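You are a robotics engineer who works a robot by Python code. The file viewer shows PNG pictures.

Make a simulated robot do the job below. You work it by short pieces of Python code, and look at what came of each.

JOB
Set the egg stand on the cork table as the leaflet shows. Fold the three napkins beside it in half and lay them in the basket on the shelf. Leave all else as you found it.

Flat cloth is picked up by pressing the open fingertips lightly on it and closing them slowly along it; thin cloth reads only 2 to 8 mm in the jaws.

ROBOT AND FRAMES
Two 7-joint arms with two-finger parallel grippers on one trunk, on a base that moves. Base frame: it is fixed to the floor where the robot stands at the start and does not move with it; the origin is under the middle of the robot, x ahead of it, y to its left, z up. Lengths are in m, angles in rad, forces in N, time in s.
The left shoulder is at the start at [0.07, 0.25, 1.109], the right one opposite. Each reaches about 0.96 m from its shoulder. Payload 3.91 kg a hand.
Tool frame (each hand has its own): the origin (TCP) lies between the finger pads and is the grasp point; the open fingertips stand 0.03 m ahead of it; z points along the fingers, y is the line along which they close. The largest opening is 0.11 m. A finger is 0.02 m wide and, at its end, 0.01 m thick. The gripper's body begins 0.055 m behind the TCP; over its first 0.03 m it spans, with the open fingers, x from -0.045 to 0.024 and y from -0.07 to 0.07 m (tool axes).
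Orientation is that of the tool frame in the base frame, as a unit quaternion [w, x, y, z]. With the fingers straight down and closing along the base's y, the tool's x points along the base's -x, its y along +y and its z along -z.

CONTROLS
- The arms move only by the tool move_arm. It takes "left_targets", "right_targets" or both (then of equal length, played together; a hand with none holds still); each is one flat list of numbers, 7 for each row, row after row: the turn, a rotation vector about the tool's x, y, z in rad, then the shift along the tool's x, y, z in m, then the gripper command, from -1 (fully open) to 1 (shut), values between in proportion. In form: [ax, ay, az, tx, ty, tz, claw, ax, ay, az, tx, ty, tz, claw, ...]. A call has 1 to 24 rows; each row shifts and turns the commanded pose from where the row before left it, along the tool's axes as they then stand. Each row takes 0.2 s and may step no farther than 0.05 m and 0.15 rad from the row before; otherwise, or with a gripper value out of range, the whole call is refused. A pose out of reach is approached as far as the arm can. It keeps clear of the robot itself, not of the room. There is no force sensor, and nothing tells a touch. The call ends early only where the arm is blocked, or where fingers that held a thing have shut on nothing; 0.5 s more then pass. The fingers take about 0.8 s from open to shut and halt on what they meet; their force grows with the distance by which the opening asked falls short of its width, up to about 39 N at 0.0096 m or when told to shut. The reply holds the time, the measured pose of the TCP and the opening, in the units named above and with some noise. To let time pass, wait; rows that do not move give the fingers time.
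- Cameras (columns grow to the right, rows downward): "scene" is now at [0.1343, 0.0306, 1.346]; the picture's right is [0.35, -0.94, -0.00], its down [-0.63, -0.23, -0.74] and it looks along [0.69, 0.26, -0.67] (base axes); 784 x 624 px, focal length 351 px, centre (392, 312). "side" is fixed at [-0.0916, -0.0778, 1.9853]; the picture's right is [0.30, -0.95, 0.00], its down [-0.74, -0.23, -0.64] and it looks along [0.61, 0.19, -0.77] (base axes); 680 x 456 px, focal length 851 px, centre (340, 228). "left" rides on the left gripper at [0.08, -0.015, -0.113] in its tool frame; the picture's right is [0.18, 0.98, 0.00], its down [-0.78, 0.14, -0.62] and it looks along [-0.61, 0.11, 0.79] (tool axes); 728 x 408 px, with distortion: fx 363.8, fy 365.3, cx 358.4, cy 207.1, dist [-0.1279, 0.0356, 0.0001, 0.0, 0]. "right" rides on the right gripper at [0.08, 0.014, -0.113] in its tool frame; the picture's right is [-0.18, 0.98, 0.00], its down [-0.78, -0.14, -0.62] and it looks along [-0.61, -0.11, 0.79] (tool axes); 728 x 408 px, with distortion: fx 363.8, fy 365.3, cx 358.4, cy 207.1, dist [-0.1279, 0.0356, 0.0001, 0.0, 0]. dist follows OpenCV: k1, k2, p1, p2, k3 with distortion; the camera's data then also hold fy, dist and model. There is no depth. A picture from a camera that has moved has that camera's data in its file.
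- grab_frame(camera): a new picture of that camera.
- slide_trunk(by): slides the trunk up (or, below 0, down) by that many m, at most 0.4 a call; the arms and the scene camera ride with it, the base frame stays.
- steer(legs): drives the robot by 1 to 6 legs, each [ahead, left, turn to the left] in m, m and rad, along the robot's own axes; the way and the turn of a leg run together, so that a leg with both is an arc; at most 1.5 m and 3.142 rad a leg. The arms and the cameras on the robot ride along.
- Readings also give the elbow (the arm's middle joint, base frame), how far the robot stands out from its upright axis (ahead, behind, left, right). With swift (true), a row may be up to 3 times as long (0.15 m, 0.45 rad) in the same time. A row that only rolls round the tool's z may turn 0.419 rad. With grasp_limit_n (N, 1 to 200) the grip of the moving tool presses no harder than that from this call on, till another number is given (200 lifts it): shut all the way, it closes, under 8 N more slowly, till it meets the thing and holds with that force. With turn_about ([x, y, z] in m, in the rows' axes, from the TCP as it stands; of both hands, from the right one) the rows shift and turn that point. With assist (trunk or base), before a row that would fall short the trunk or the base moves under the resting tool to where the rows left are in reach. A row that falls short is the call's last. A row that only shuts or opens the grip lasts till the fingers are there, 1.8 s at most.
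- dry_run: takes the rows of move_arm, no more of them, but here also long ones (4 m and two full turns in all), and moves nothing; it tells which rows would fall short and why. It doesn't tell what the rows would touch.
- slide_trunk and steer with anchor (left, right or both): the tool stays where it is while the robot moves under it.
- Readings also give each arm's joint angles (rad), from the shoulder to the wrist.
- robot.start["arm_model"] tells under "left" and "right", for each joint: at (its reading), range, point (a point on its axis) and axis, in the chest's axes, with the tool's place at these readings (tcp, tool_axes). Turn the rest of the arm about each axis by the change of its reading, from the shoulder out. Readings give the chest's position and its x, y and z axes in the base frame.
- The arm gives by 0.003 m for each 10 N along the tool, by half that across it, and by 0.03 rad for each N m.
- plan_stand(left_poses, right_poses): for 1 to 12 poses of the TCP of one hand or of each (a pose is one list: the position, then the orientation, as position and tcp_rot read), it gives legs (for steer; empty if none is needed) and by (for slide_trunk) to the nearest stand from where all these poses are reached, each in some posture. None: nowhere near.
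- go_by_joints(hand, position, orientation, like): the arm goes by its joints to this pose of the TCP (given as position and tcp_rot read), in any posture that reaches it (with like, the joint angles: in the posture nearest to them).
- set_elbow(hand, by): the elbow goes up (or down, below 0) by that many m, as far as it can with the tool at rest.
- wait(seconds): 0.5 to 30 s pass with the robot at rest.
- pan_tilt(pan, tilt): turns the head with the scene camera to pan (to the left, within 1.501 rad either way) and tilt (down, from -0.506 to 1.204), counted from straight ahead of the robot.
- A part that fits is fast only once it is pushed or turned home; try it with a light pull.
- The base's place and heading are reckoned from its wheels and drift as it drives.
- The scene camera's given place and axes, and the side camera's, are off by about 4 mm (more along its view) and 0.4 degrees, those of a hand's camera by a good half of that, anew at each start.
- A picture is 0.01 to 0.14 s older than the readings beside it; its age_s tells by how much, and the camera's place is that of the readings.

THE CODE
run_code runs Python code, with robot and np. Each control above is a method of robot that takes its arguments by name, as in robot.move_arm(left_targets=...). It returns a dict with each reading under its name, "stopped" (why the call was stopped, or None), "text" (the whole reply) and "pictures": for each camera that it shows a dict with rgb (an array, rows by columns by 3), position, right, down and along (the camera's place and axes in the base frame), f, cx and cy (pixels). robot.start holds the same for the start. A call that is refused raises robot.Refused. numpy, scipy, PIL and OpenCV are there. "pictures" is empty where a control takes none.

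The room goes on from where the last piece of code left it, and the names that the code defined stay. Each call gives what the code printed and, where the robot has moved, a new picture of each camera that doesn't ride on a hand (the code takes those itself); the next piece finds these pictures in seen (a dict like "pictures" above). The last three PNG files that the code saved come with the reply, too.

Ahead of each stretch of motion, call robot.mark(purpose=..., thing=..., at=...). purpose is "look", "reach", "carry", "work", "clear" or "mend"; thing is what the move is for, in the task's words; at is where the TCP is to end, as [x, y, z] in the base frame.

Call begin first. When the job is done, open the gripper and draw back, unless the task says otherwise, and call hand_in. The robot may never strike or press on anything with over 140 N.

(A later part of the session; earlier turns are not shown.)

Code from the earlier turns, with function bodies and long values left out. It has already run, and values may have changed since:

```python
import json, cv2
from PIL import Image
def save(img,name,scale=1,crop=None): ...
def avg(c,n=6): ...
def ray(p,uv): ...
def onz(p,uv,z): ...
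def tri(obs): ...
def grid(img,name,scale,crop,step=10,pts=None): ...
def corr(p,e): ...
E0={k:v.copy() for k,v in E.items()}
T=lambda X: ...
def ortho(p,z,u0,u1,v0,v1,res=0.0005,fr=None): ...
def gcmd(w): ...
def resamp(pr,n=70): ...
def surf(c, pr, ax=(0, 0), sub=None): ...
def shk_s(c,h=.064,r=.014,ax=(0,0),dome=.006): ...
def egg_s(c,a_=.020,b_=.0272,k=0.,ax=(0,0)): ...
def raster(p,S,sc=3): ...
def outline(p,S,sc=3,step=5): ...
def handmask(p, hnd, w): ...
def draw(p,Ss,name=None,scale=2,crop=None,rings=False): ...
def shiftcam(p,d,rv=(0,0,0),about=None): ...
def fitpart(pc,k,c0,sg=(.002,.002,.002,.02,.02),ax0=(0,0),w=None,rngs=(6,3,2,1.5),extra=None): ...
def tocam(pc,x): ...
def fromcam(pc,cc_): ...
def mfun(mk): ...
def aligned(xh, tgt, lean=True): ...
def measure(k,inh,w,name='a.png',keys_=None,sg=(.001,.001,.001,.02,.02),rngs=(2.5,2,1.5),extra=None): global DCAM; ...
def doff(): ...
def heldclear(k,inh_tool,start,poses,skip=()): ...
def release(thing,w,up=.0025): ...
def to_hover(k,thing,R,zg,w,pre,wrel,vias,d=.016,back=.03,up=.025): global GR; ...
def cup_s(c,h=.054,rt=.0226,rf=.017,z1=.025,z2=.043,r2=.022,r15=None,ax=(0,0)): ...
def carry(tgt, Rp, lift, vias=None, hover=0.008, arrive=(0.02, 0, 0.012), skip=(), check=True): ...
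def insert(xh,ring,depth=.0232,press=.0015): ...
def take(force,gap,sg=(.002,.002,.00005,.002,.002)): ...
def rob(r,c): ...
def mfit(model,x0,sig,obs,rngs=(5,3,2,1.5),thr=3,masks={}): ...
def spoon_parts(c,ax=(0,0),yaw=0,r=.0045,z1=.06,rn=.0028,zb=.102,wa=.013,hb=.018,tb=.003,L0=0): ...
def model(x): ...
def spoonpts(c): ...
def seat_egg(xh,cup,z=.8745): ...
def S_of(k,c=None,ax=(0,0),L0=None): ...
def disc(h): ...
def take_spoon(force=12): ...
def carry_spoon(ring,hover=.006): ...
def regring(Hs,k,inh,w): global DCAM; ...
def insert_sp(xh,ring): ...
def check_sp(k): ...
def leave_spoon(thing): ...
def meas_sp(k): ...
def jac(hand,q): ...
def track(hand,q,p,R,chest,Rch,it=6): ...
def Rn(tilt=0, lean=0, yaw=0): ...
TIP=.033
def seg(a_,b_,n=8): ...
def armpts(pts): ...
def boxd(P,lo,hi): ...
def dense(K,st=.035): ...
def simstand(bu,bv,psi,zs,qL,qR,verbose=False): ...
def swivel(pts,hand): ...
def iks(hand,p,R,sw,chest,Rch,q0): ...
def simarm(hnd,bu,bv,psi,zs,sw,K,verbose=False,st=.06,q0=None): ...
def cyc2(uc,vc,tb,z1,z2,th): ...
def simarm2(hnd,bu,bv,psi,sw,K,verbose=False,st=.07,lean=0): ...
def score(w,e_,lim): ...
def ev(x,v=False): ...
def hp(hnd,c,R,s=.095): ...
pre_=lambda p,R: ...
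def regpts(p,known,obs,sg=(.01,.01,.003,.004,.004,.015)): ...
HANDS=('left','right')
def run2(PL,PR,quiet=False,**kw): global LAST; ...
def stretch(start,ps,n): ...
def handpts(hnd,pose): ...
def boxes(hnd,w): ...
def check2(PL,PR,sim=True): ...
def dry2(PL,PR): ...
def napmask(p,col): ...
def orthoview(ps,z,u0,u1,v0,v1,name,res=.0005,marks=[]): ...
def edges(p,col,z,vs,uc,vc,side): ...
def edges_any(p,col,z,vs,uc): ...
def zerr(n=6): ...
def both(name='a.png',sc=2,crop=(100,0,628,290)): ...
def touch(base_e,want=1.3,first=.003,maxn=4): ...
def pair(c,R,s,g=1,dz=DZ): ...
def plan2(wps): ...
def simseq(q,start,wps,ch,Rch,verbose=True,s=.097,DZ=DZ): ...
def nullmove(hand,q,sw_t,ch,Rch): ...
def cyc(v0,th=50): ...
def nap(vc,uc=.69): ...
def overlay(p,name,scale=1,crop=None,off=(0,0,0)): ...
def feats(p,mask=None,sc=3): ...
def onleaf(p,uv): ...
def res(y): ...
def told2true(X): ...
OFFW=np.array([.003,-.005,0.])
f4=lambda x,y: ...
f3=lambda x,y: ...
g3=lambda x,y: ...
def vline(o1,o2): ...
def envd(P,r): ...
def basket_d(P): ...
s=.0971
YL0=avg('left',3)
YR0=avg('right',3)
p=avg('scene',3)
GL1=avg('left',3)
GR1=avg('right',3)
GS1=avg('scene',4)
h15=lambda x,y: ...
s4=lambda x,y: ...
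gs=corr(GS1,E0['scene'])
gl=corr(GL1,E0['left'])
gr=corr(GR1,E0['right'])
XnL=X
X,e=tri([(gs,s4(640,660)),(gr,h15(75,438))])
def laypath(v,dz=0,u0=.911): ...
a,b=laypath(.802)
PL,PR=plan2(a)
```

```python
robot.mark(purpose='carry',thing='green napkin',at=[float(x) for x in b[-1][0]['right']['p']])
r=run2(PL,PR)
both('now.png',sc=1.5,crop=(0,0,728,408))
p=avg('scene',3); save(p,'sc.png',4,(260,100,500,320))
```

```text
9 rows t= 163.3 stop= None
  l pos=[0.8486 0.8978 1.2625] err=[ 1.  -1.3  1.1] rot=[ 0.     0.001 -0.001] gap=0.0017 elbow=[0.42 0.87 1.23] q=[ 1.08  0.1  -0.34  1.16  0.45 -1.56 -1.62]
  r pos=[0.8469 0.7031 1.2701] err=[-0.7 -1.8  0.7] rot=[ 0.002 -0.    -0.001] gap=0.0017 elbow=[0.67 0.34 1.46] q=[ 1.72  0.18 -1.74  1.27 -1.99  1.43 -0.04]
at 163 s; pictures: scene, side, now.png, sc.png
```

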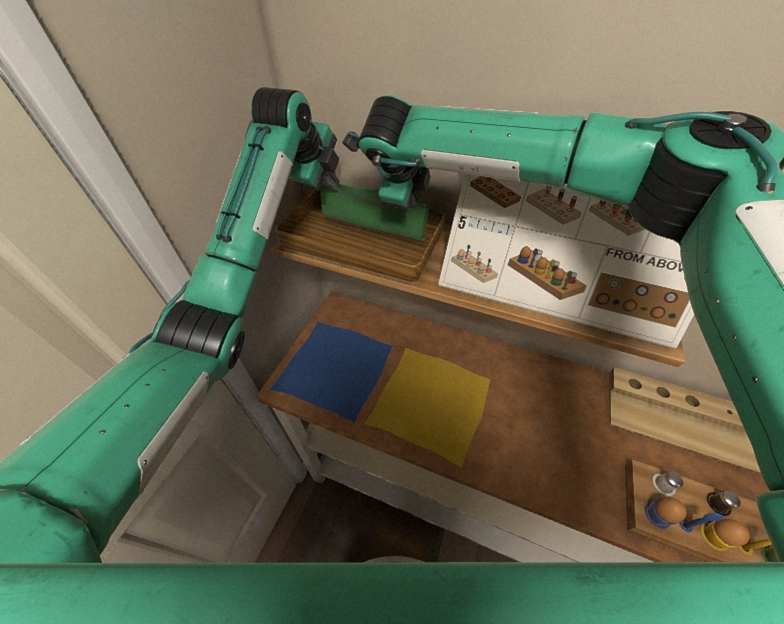

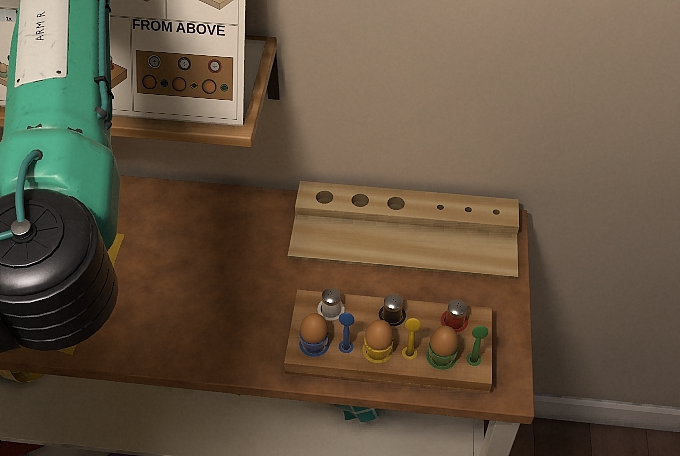

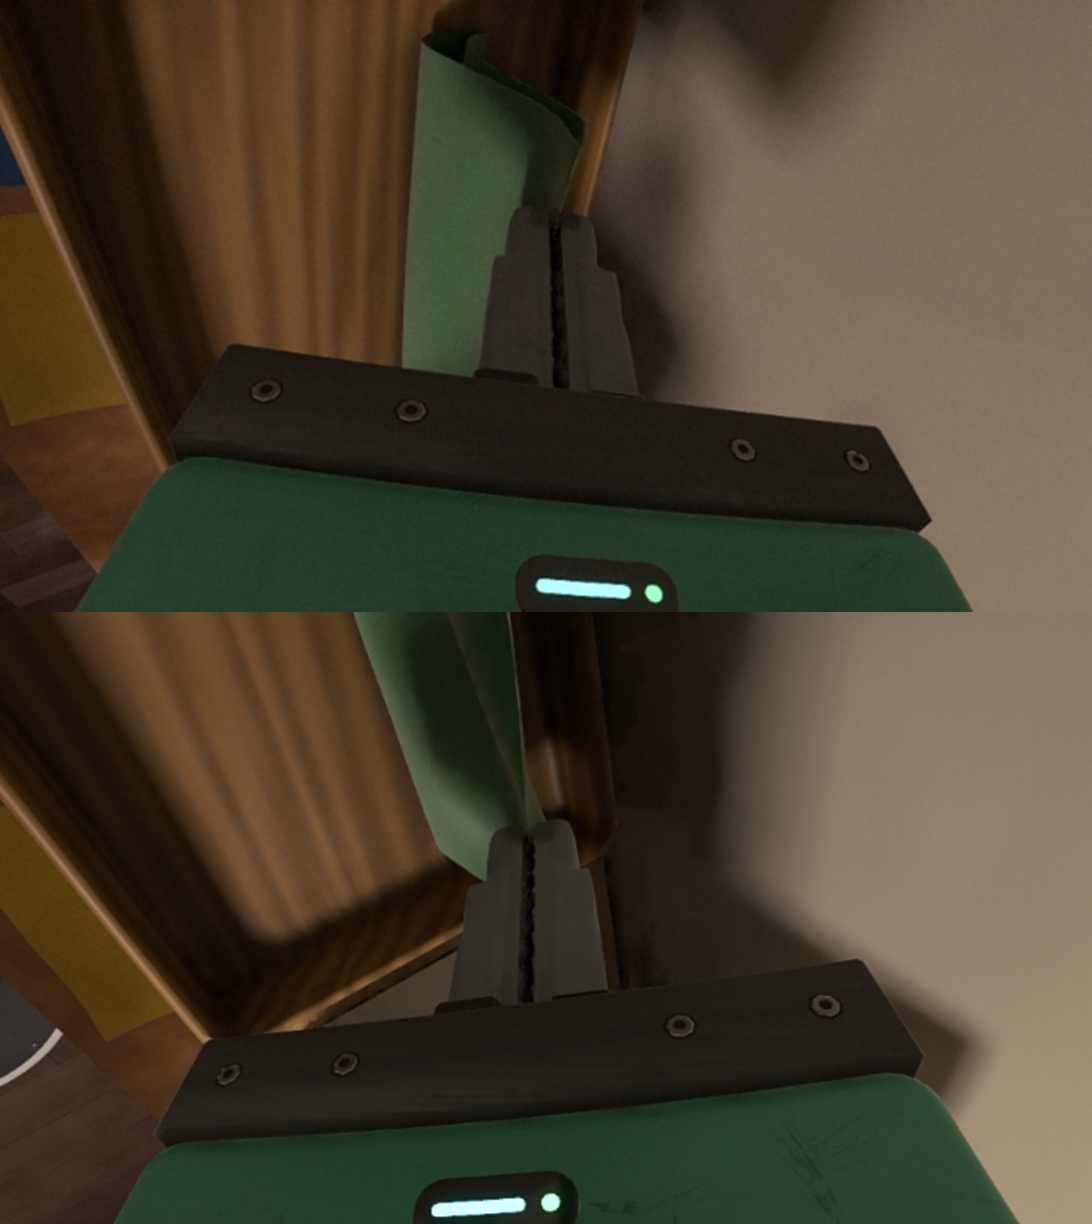

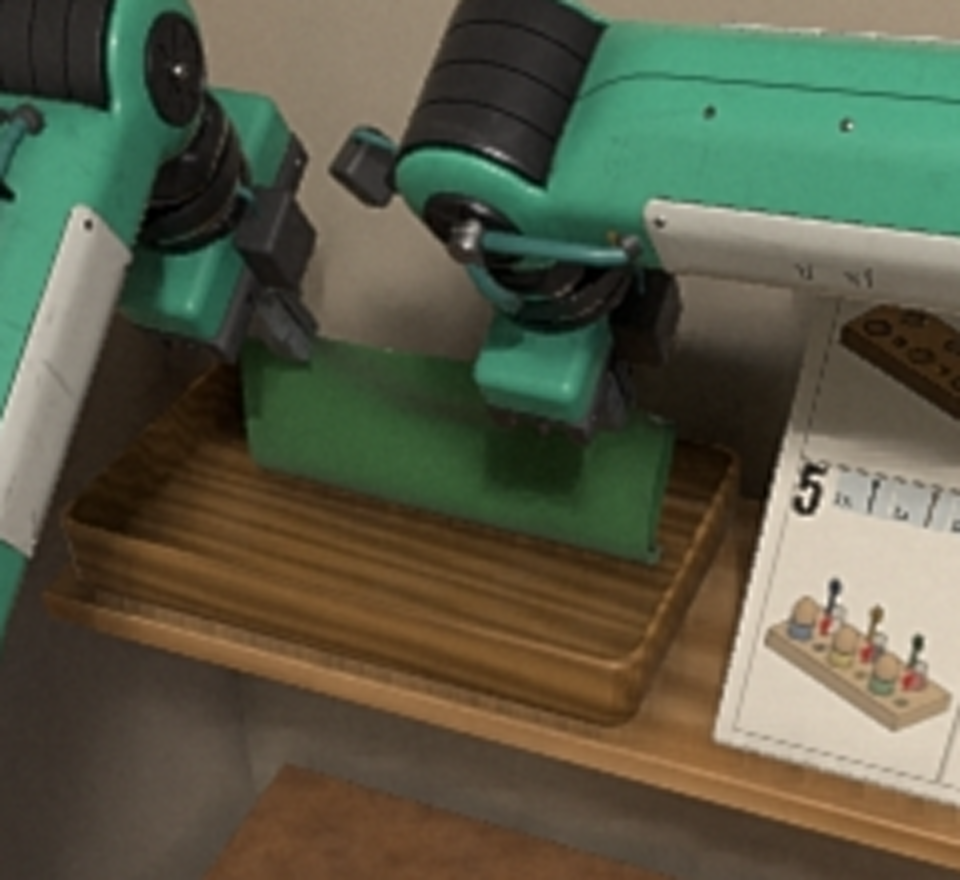

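```python
GL2=avg('left',6); GR2=avg('right',4); GS2=avg('scene',6)
def bright(p,g=.6): 
    q=dict(p); q['rgb']=(255*(p['rgb']/255.)**g).astype(np.uint8); return q
grid(bright(GL2),'l.png',7,(255,0,415,130)); grid(bright(GS2),'s.png',8,(305,170,450,255))
gl=corr(GL2,E0['left'])
for x in ((421,40),(476,29),(487,33),(466,38),(463,66),(484,62),(585,130)):
    d=T(ray(gl,h15(*x))[0]); o=T(gl['position']); print(x,[np.round(o+d*(v-o[1])/d[1],4) for v in (.925,.929)],T(onz(gl,np.array([h15(*x)]),1.143)))
```

```text
(421, 40) [array([0.8682, 0.925 , 1.1292]), array([0.8607, 0.929 , 1.1457])] [0.8619 0.9284 1.143 ]
(476, 29) [array([0.9062, 0.925 , 1.1056]), array([0.8958, 0.929 , 1.1239])] [0.8849 0.9332 1.143 ]
(487, 33) [array([0.9082, 0.925 , 1.1126]), array([0.8976, 0.929 , 1.1304])] [0.8901 0.9318 1.143 ]
(466, 38) [array([0.8916, 0.925 , 1.1235]), array([0.8823, 0.929 , 1.1405])] [0.8809 0.9296 1.143 ]
(463, 66) [array([0.8689, 0.925 , 1.1648]), array([0.8613, 0.929 , 1.1786])] [0.8809 0.9187 1.143 ]
(484, 62) [array([0.8805, 0.925 , 1.1595]), array([0.8721, 0.929 , 1.1737])] [0.8904 0.9204 1.143 ]
(585, 130) [array([0.8774, 0.925 , 1.2266]), array([0.8691, 0.929 , 1.2357])] [0.9536 0.888  1.143 ]
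at 163 s; pictures: l.png, s.png
```

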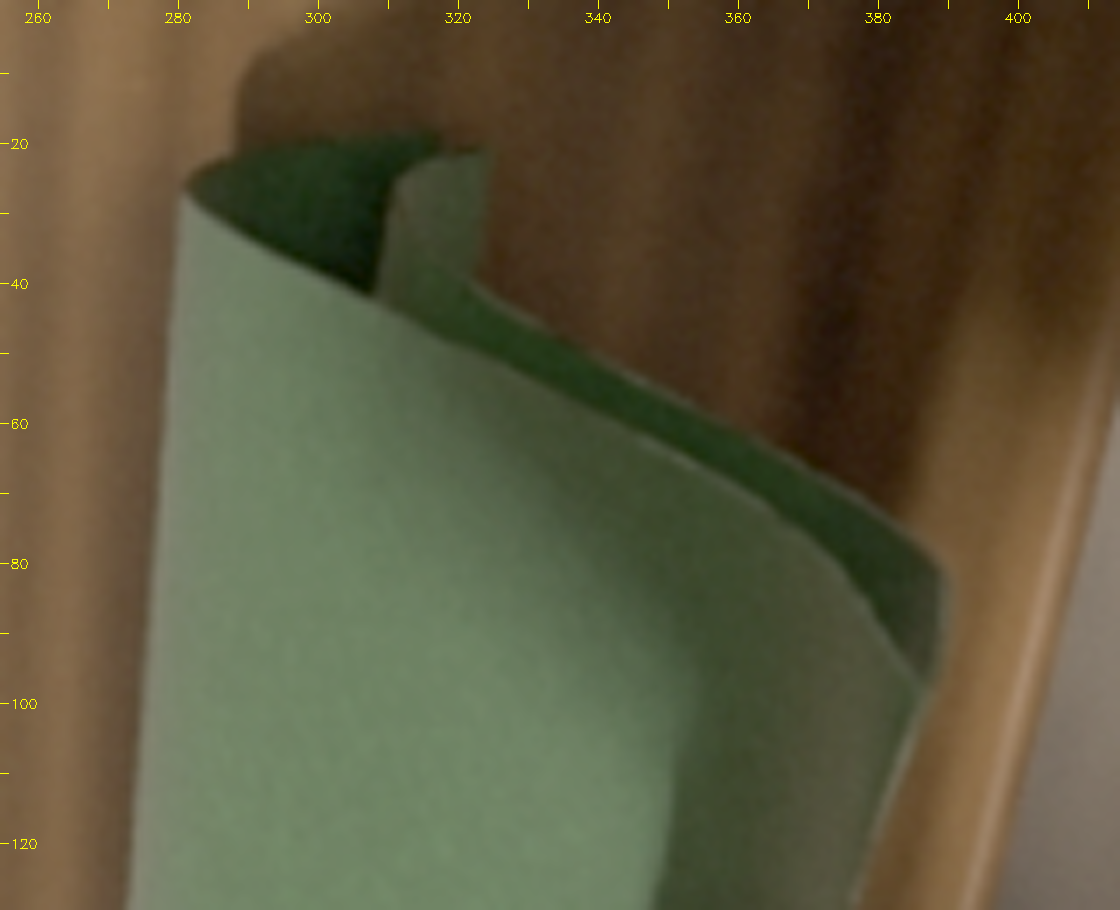

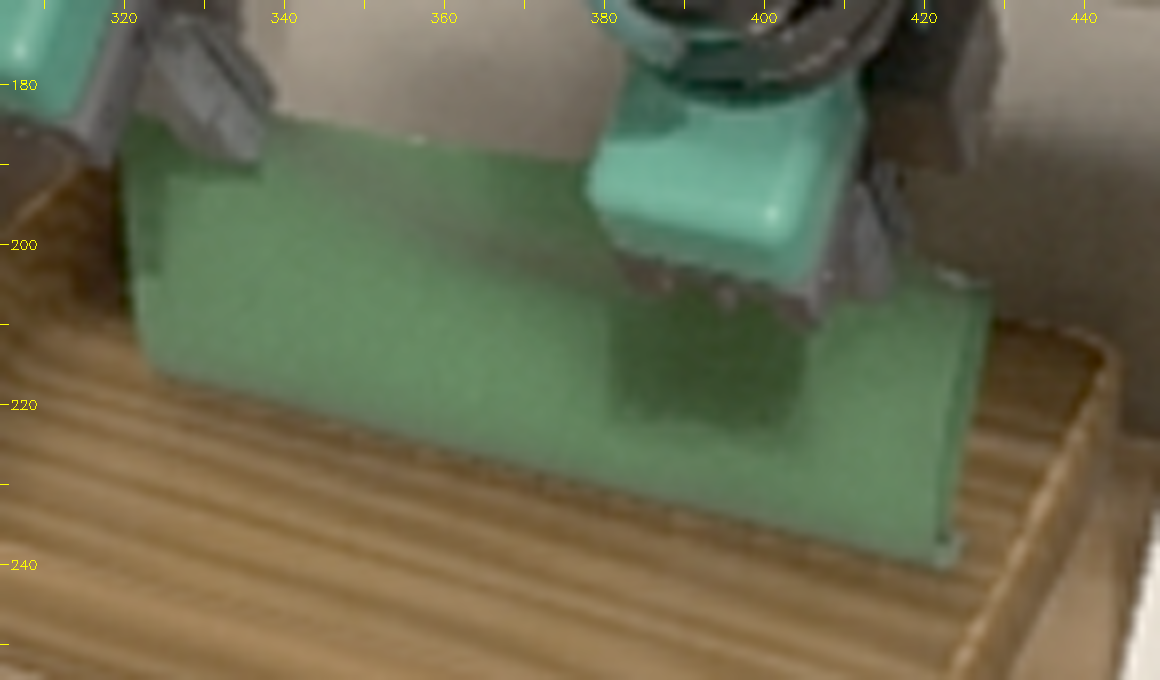

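```python
gs=corr(GS2,E0['scene']); gr=corr(GR2,E0['right'])
for uv in ((324,216),(370,227),(422.5,240.5),(425,237)): print(uv,T(onz(gs,np.array([uv]),1.145)))
print(T(onz(gr,np.array([h15(441,238)]),1.147)))
# floor height from wood grain seen by each hand camera at two heights
def planez(pa,pb,box,zs):
    out=[]
    for z in zs:
        A=[cv2.cvtColor(ortho(p,z,*box,.0005),cv2.COLOR_RGB2GRAY).astype(float) for p in (pa,pb)]
        A=[np.log(a+3) for a in A]; A=[cv2.GaussianBlur(a,(0,0),1.5)-cv2.GaussianBlur(a,(0,0),12) for a in A]
        out.append((A[0]*A[1]).sum()/np.sqrt((A[0]**2).sum()*(A[1]**2).sum()))
    return np.round(out,2)
zs=np.arange(1.125,1.165,.003); print(zs)
print(planez(corr(GL1,E0['left']),gl,(.79,.85,.82,.9),zs))
print(planez(corr(GR1,E0['right']),gr,(.79,.85,.68,.76),zs))
print(planez(gs,gl,(.79,.85,.82,.9),zs)); print(planez(gs,gr,(.79,.85,.68,.76),zs))
orthoview([bright(gl),bright(gr)],1.184,.72,.96,.62,.98,'o.png',res=.0006)
```

```text
(324, 216) [0.8741 0.9301 1.145 ]
(370, 227) [0.8751 0.8078 1.145 ]
(422.5, 240.5) [0.8728 0.6772 1.145 ]
(425, 237) [0.8871 0.6762 1.145 ]
[0.8664 0.6658 1.147 ]
[1.125 1.128 1.131 1.134 1.137 1.14  1.143 1.146 1.149 1.152 1.155 1.158 1.161 1.164]
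[ 0.98  0.99  0.97  0.94  0.89  0.82  0.74  0.64  0.5   0.36  0.22  0.06 -0.15 -0.34]
[0.8  0.81 0.82 0.83 0.83 0.83 0.81 0.79 0.78 0.75 0.72 0.67 0.62 0.56]
[ 0.65  0.73  0.35 -0.18 -0.63 -0.72 -0.19  0.57  0.87  0.38 -0.34 -0.66 -0.42  0.14]
[ 0.16  0.23  0.11 -0.38 -0.51  0.32  0.96  0.2  -0.58 -0.55 -0.19  0.28  0.45 -0.06]
at 163 s; pictures: o.png
```

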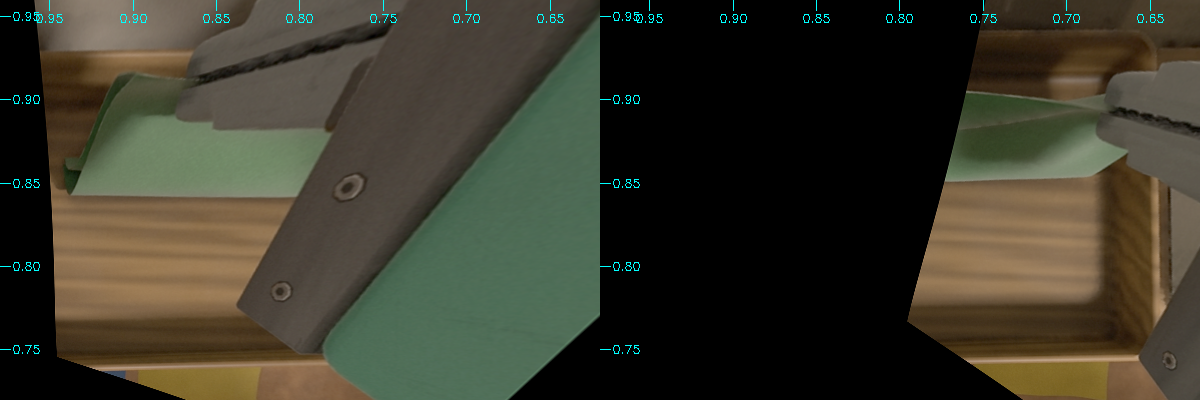

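```python
v=.802
b=[(pair((.83,v,1.204),Rn(28),s),.016,.01),(pair((.80,v,1.176),Rn(22),s),.014,.008),(pair((.788,v,1.158),Rn(19),s),.01,.005)]
PL,PR=plan2(b); res_=check2(PL,PR); dry2(PL,PR)
assert res_['lH-basket']>.008 and res_['rH-basket']>.008
robot.mark(purpose='carry',thing='green napkin',at=[float(x) for x in PR[-1][0]])
r=run2(PL,PR)
both('now.png',sc=1.5,crop=(0,0,728,408))
p=avg('scene',3); save(bright(p,.75),'sc.png',4,(260,130,500,320))
```

```text
9 rows; clear mm {'hands': 30, 'lH-Lwall': 29, 'lH-shelf': 12, 'lH-basket': 11, 'rH-shelf': 20, 'rH-leaf': 55, 'rH-basket': 15} err 0.0002 limits {'left': (6, 0.23), 'right': (6, 0.56)}
every row is in reach
9 rows t= 165.7 stop= None
  l pos=[0.778  0.8977 1.187 ] err=[ 0.8 -1.4  1.8] rot=[0.002 0.008 0.001] gap=0.0017 elbow=[0.39 0.87 1.19] q=[ 0.95  0.14 -0.36  1.27  0.46 -1.8  -1.61]
  r pos=[0.7769 0.7035 1.1941] err=[-0.4 -1.4  0.9] rot=[ 0.001  0.006 -0.001] gap=0.0017 elbow=[0.68 0.33 1.42] q=[ 1.6   0.2  -1.7   1.35 -1.85  1.45  0.  ]
at 166 s; pictures: scene, side, now.png, sc.png
```

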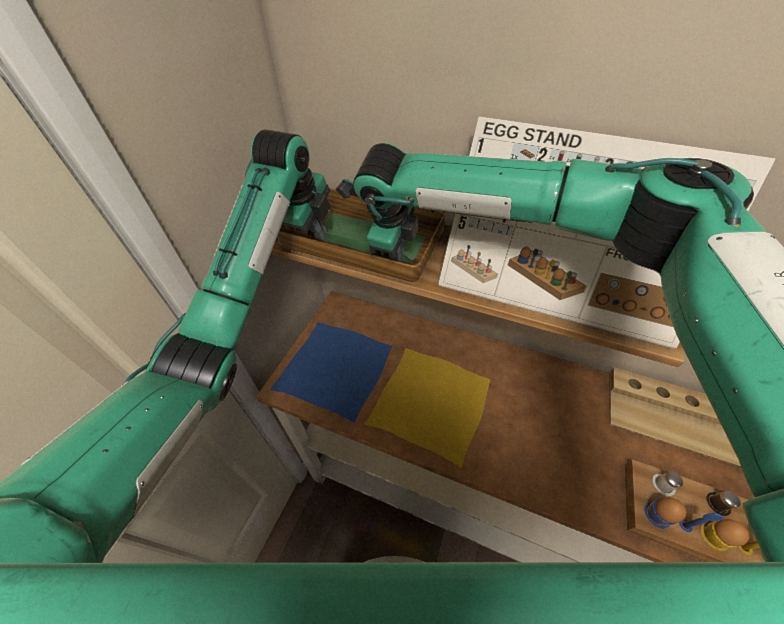

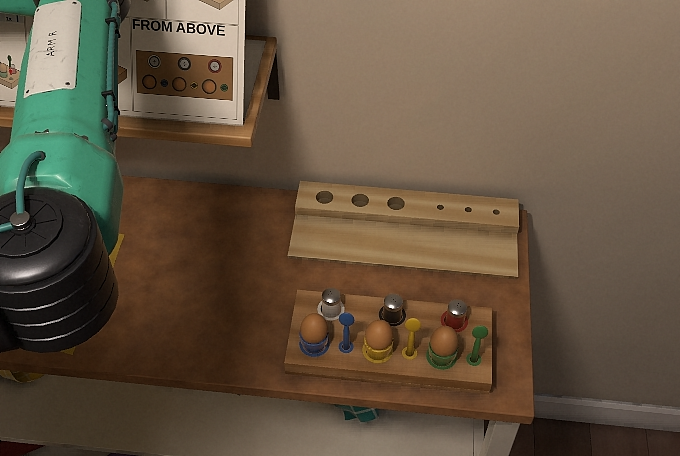

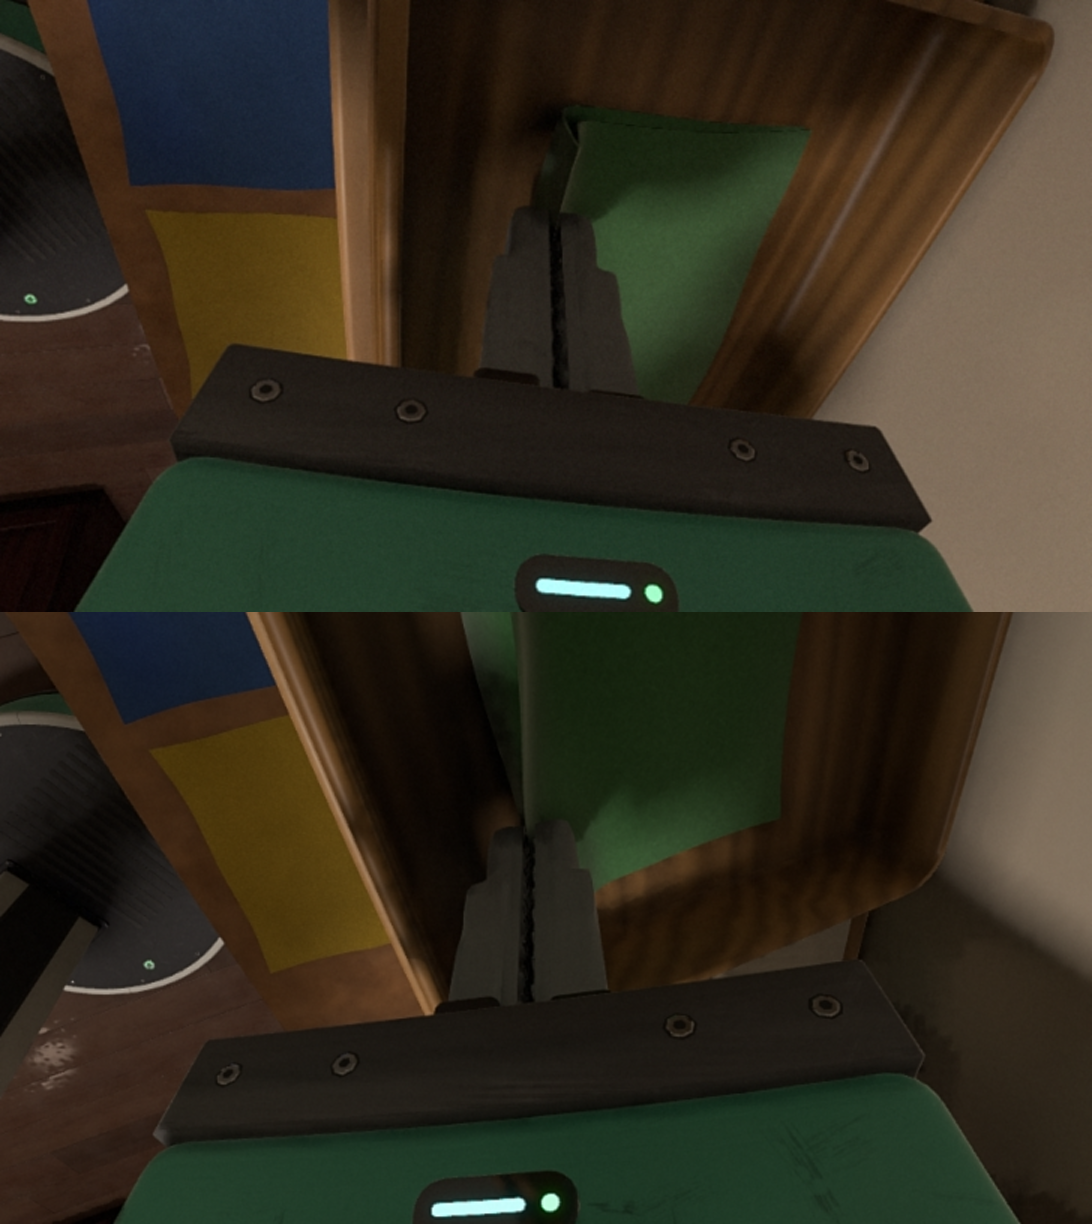

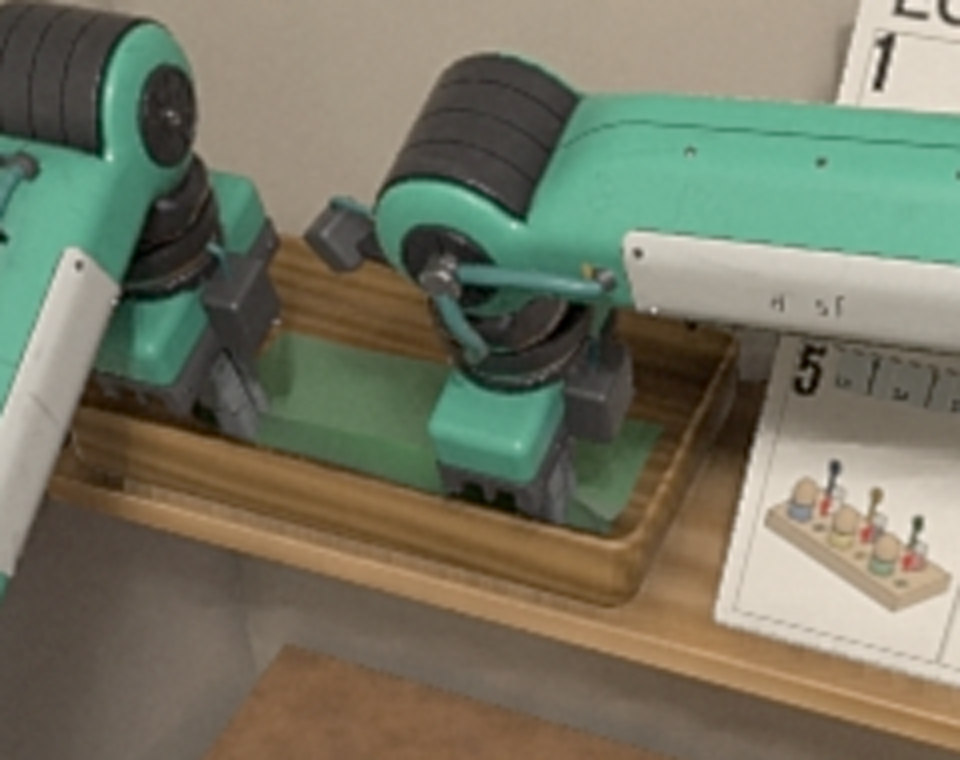

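```python
GL3=avg('left',6); GR3=avg('right',6)
gl=corr(GL3,E0['left']); gr=corr(GR3,E0['right'])
grid(bright(GL3,.5),'l.png',6,(300,40,480,180)); grid(bright(GR3,.5),'r.png',5,(270,0,480,210))
zs=np.arange(1.125,1.15,.002); print(zs)
print(planez(corr(GL2,E0['left']),gl,(.80,.85,.935,.95),zs))
for n_,p_,uv in (('corner',gl,h15(809,130)),('cornerR',gr,h15(779,208))): print(n_,[T(onz(p_,np.array([uv]),z)) for z in (1.135,1.14,1.145)])
for n_,p_,uv in (('rim outer',gl,h15(338,230)),('rim inner',gl,h15(378,230)),('rim outer',gr,h15(345,230)),('rim inner',gr,h15(372,230))): print(n_,[T(onz(p_,np.array([uv]),z)) for z in (1.175,1.184)])
```

```text
[1.125 1.127 1.129 1.131 1.133 1.135 1.137 1.139 1.141 1.143 1.145 1.147 1.149]
[0.12 0.13 0.15 0.17 0.18 0.19 0.21 0.2  0.19 0.18 0.17 0.15 0.14]
corner [array([0.8944, 0.9291, 1.135 ]), array([0.8887, 0.9307, 1.14  ]), array([0.8831, 0.9323, 1.145 ])]
cornerR [array([0.9002, 0.6647, 1.135 ]), array([0.8959, 0.6683, 1.14  ]), array([0.8917, 0.6718, 1.145 ])]
rim outer [array([0.7257, 0.9099, 1.175 ]), array([0.7256, 0.9153, 1.184 ])]
rim inner [array([0.7347, 0.9097, 1.175 ]), array([0.7338, 0.9151, 1.184 ])]
rim outer [array([0.7382, 0.7293, 1.175 ]), array([0.7394, 0.7332, 1.184 ])]
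rim inner [array([0.7443, 0.7271, 1.175 ]), array([0.7451, 0.7311, 1.184 ])]
at 166 s; pictures: l.png, r.png
```

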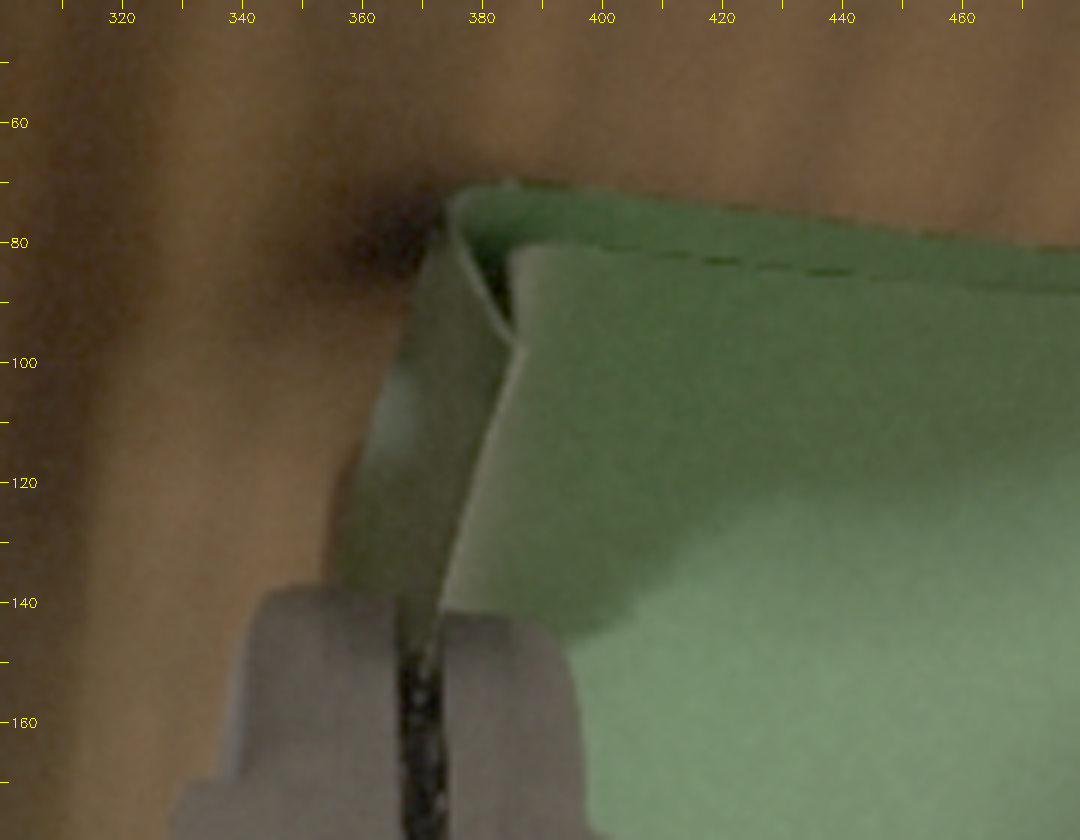

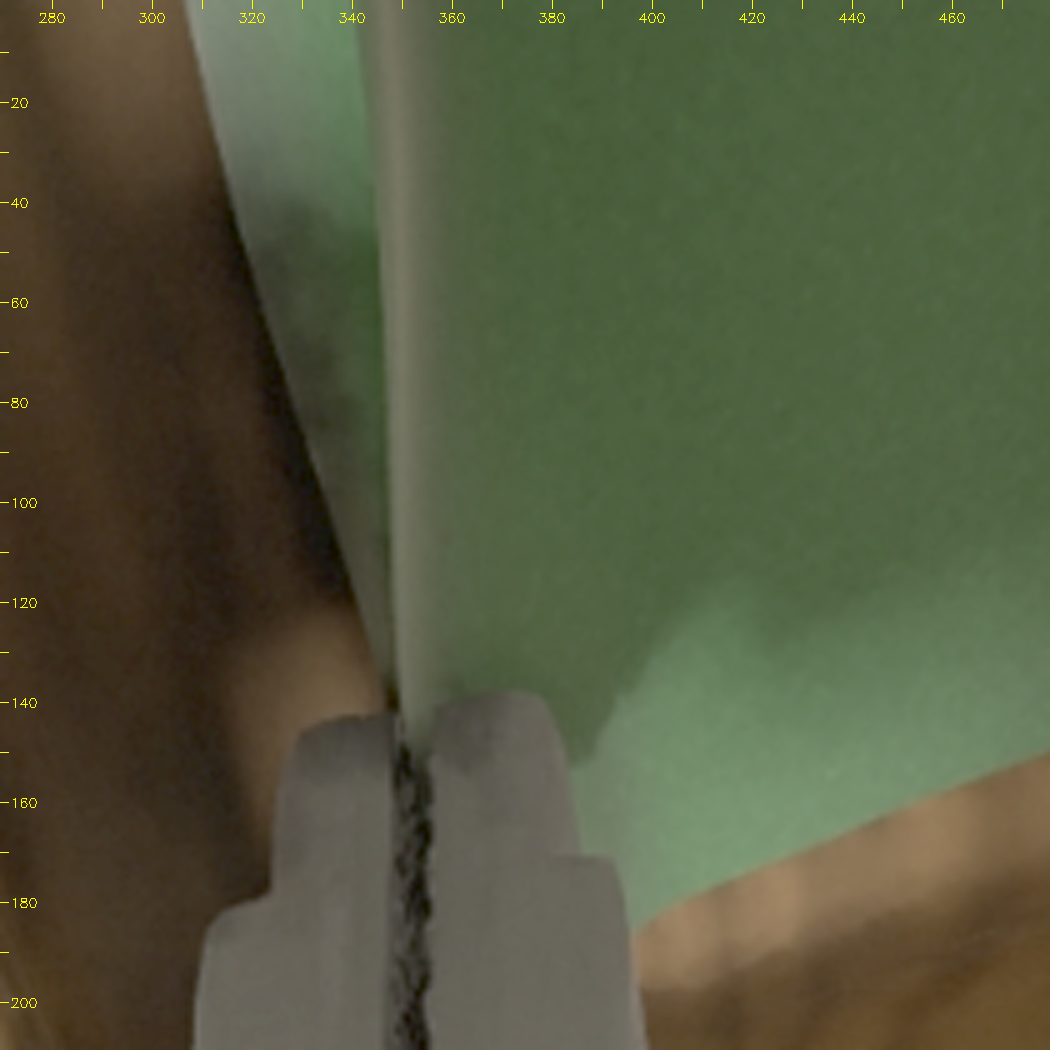

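```python
def release(c,t,wopen=.015,up=.06):
    g=gcmd(wopen); c=np.array(c)
    rows=[pair(c,Rn(t),s),pair(c,Rn(t),s,g),pair(c+(0,0,.006),Rn(t),s,g),pair(c+(0,0,.018),Rn(t+1),s,g),pair(c+(-.001,-.001,.038),Rn(t+4),s,g),pair(c+(-.004,-.003,up),Rn(t+8),s,g)]
    return [[(r_[h_]['p'],r_[h_]['R'],r_[h_]['g']) for r_ in rows] for h_ in HANDS]
PL,PR=release((.782,.802,1.155),19); check2(PL,PR)
robot.mark(purpose='clear',thing='green napkin',at=[float(x) for x in PR[-1][0]])
r=run2(PL,PR)
both('now.png',sc=1.5,crop=(0,0,728,408))
p=avg('scene',3); save(bright(p,.75),'sc.png',4,(260,130,500,320))
```

```text
6 rows; clear mm {'hands': 31, 'lH-Lwall': 29, 'lH-shelf': 7, 'lH-basket': 0, 'rH-shelf': 15, 'rH-leaf': 55, 'rH-basket': 2} err 0.0001 limits {'left': (6, 0.2), 'right': (6, 0.5)}
6 rows t= 167.5 stop= None
  l pos=[0.7635 0.8947 1.2415] err=[ 0.5 -1.4  1.1] rot=[0.004 0.001 0.003] gap=0.0148 elbow=[0.38 0.88 1.19] q=[ 0.93  0.17 -0.32  1.45  0.48 -1.8  -1.57]
  r pos=[0.762  0.7005 1.25  ] err=[-1.  -1.4  1.6] rot=[-0.001 -0.     0.002] gap=0.0148 elbow=[0.68 0.33 1.45] q=[ 1.7   0.2  -1.7   1.47 -1.91  1.52  0.1 ]
at 167 s; pictures: scene, side, now.png, sc.png
```

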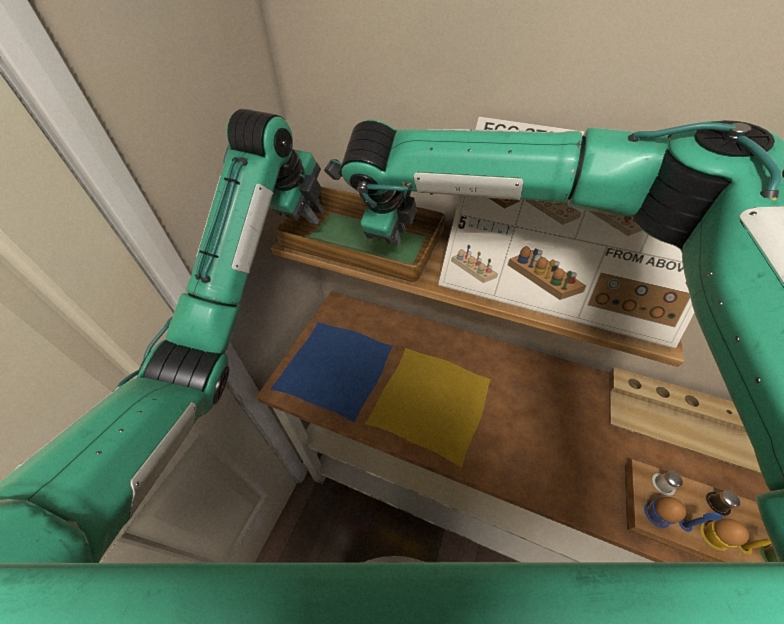

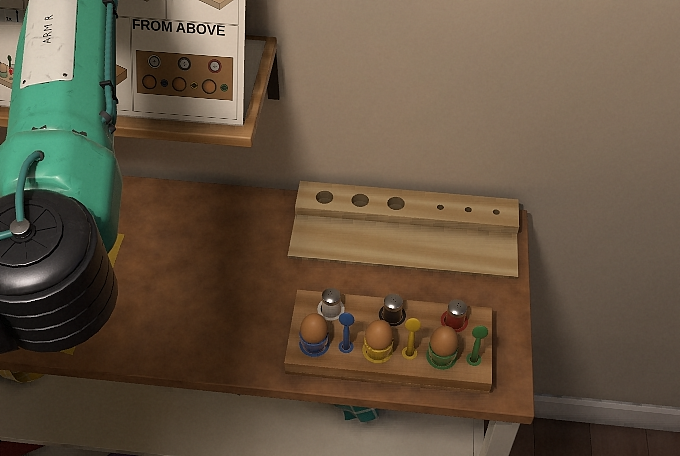

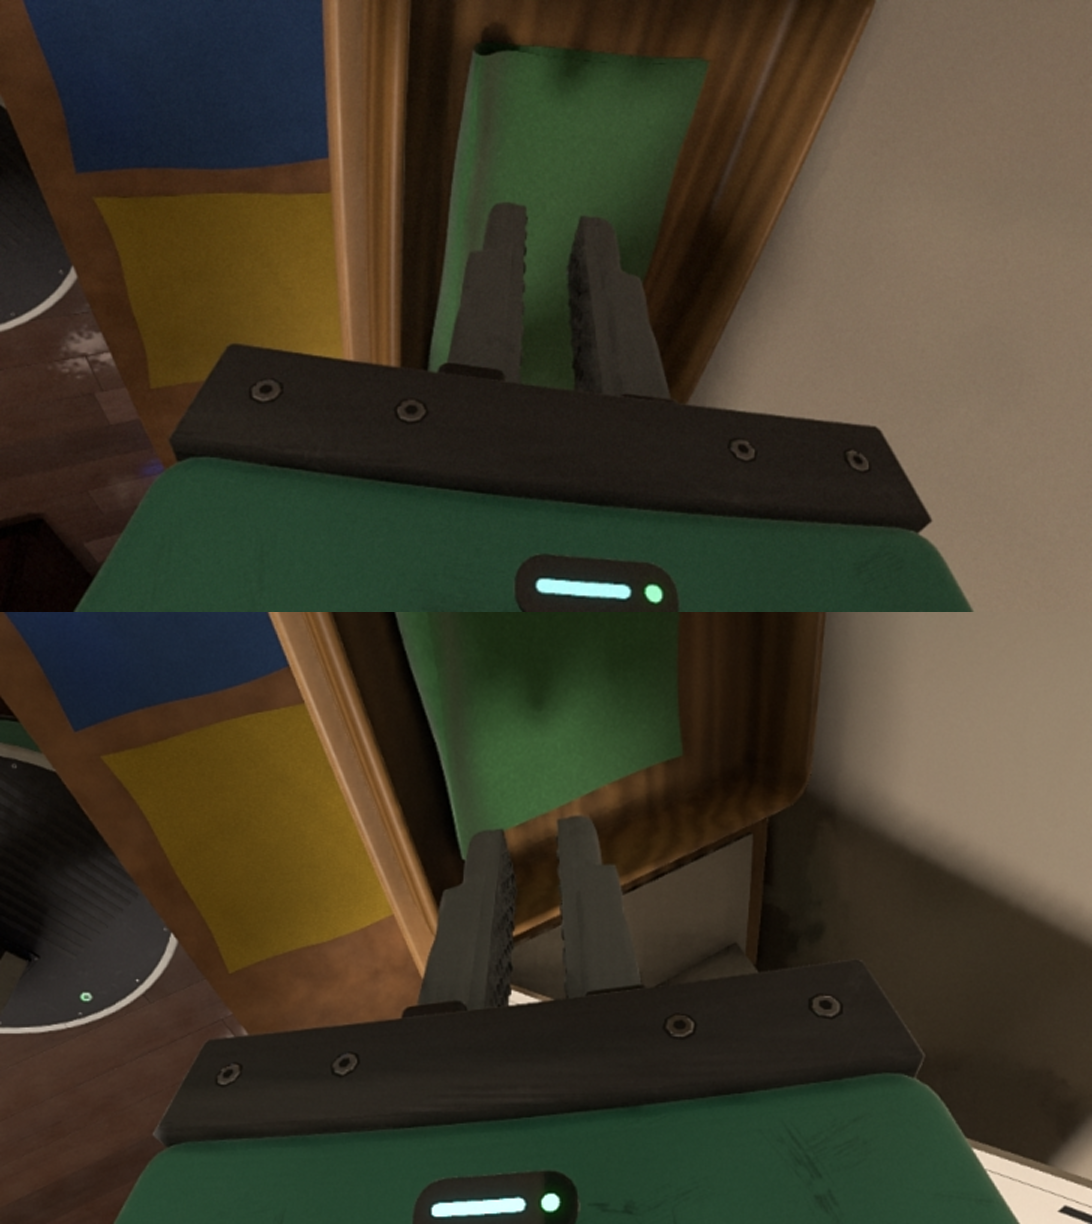

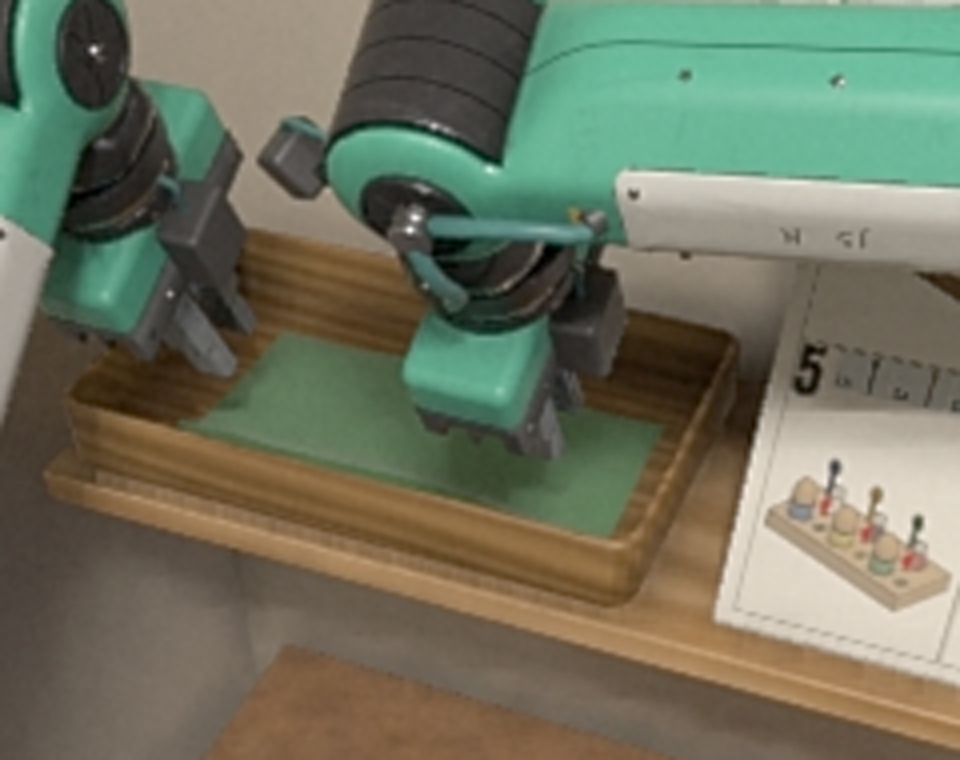

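```python
gs=corr(avg('scene',5),E0['scene'])
def corners(p,col,z,box):
    m=dict(p); m['rgb']=np.repeat(napmask(p,col)[...,None]*255,3,2).astype(np.uint8)
    res=.0005; im=(ortho(m,z,*box,res)[...,0]>127).astype(np.uint8)
    n,lab,stt,_=cv2.connectedComponentsWithStats(im); k=1+stt[1:,4].argmax(); ys,xs=np.where(lab==k); u=box[1]-ys*res; v=box[3]-xs*res
    out={}
    for n_,(a,b) in {'FR':(-1,-1),'FL':(-1,1),'BL':(1,1),'BR':(1,-1)}.items(): i=(a*u+b*v).argmax(); out[n_]=np.round([u[i],v[i]],4)
    return out,(round(u.mean(),4),round(v.mean(),4))
print('yellow',corners(gs,'yellow',.796,(.53,.86,.41,.72))); print('blue',corners(gs,'blue',.796,(.53,.86,.70,1.0)))
orthoview([bright(gs,.7)],.796,.52,.86,.40,1.02,'o1.png',res=.0006)
orthoview([bright(corr(YL0,E0['left']),.7)],.791,.52,.86,.40,.76,'o2.png',res=.0006); orthoview([bright(corr(YR0,E0['right']),.7)],.7995,.52,.86,.40,.76,'o3.png',res=.0006)
Image.fromarray(np.hstack([np.array(Image.open(f)) for f in('o2.png','o3.png')])).save('o2.png'); import os; os.remove('o3.png')
```

```text
yellow ({'FR': array([0.5575, 0.45  ]), 'FL': array([0.565 , 0.7005]), 'BL': array([0.819 , 0.6885]), 'BR': array([0.8085, 0.4375])}, (np.float64(0.6914), np.float64(0.5674)))
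blue ({'FR': array([0.563 , 0.7285]), 'FL': array([0.561 , 0.9695]), 'BL': array([0.8055, 0.972 ]), 'BR': array([0.8075, 0.7305])}, (np.float64(0.6874), np.float64(0.8484)))
at 167 s; pictures: o1.png, o2.png
```

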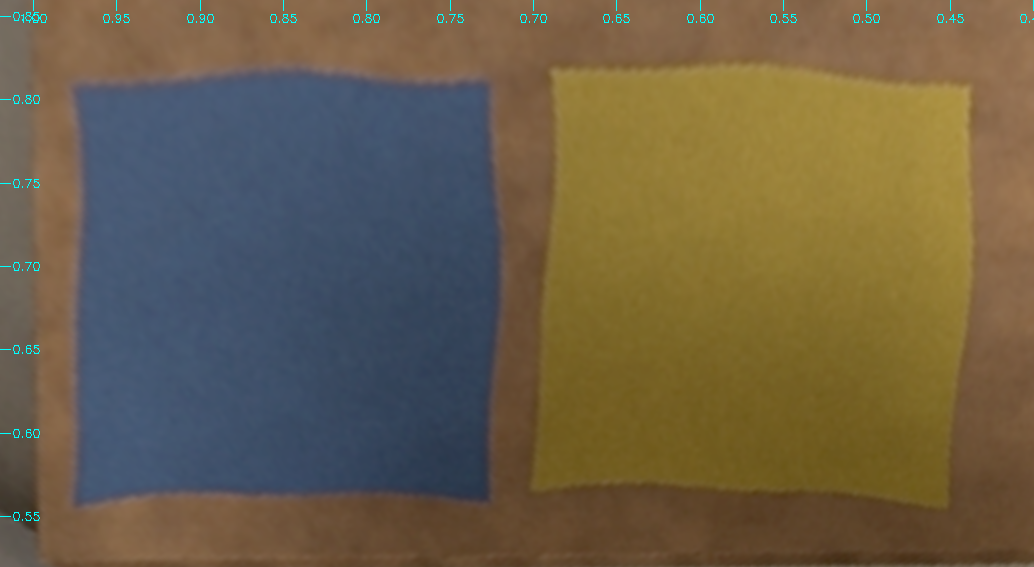

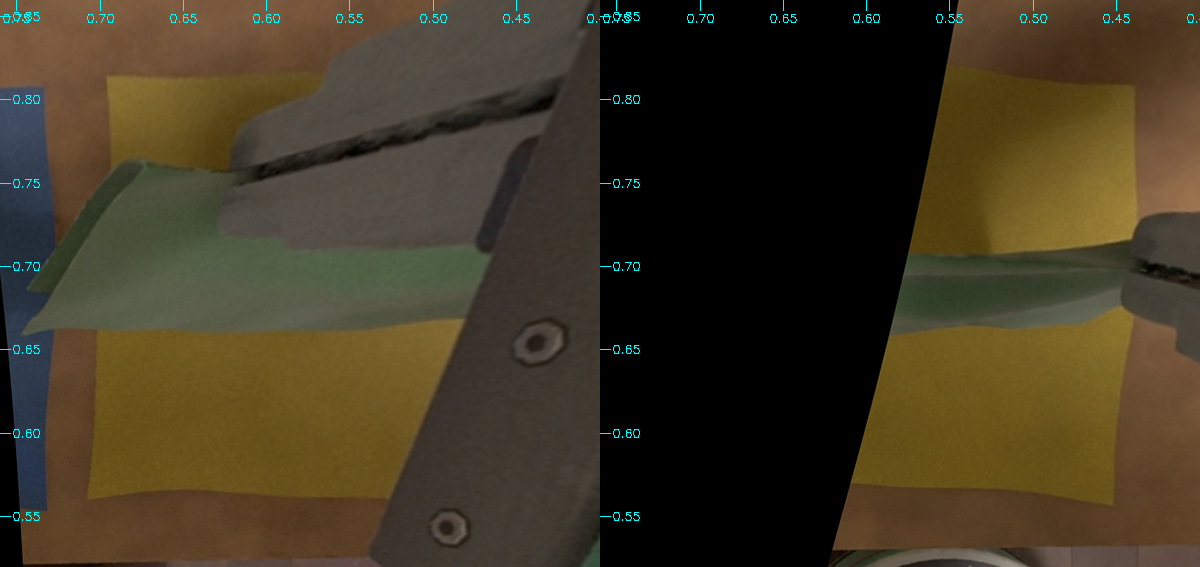

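```python
gW=gcmd(.05)
PL,PR=plan2([(pair((.70,.76,1.21),Rn(42),s,gcmd(.03)),.04,.05),(pair((.66,.68,1.03),Rn(28),s,gW),.045,.06),(pair((.66,.60,.93),Rn(10,0,-1.5),s,gW),.04,.04),(pair((.678,.57,.865),Rn(0,0,-2.3),s,gW),.03,.02)])
check2(PL,PR); dry2(PL,PR)
for h_,P in zip(HANDS,(PL,PR)): print(h_,T(P[-1][0]))
```

```text
14 rows; clear mm {'hands': 30, 'lH-Lwall': 40, 'lH-frame': 37, 'lH-shelf': 5, 'lH-leaf': 32, 'lH-basket': 13, 'lA-shelf': 54, 'rH-shelf': 13, 'rH-leaf': 32, 'rH-basket': 22, 'rA-shelf': 5, 'rA-leaf': 23} err 0.0 limits {'left': (6, 0.23), 'right': (6, 0.38)}
every row is in reach
left [0.6819 0.667  0.894 ]
right [0.6741 0.473  0.902 ]
at 167 s; pictures: scene, side
```

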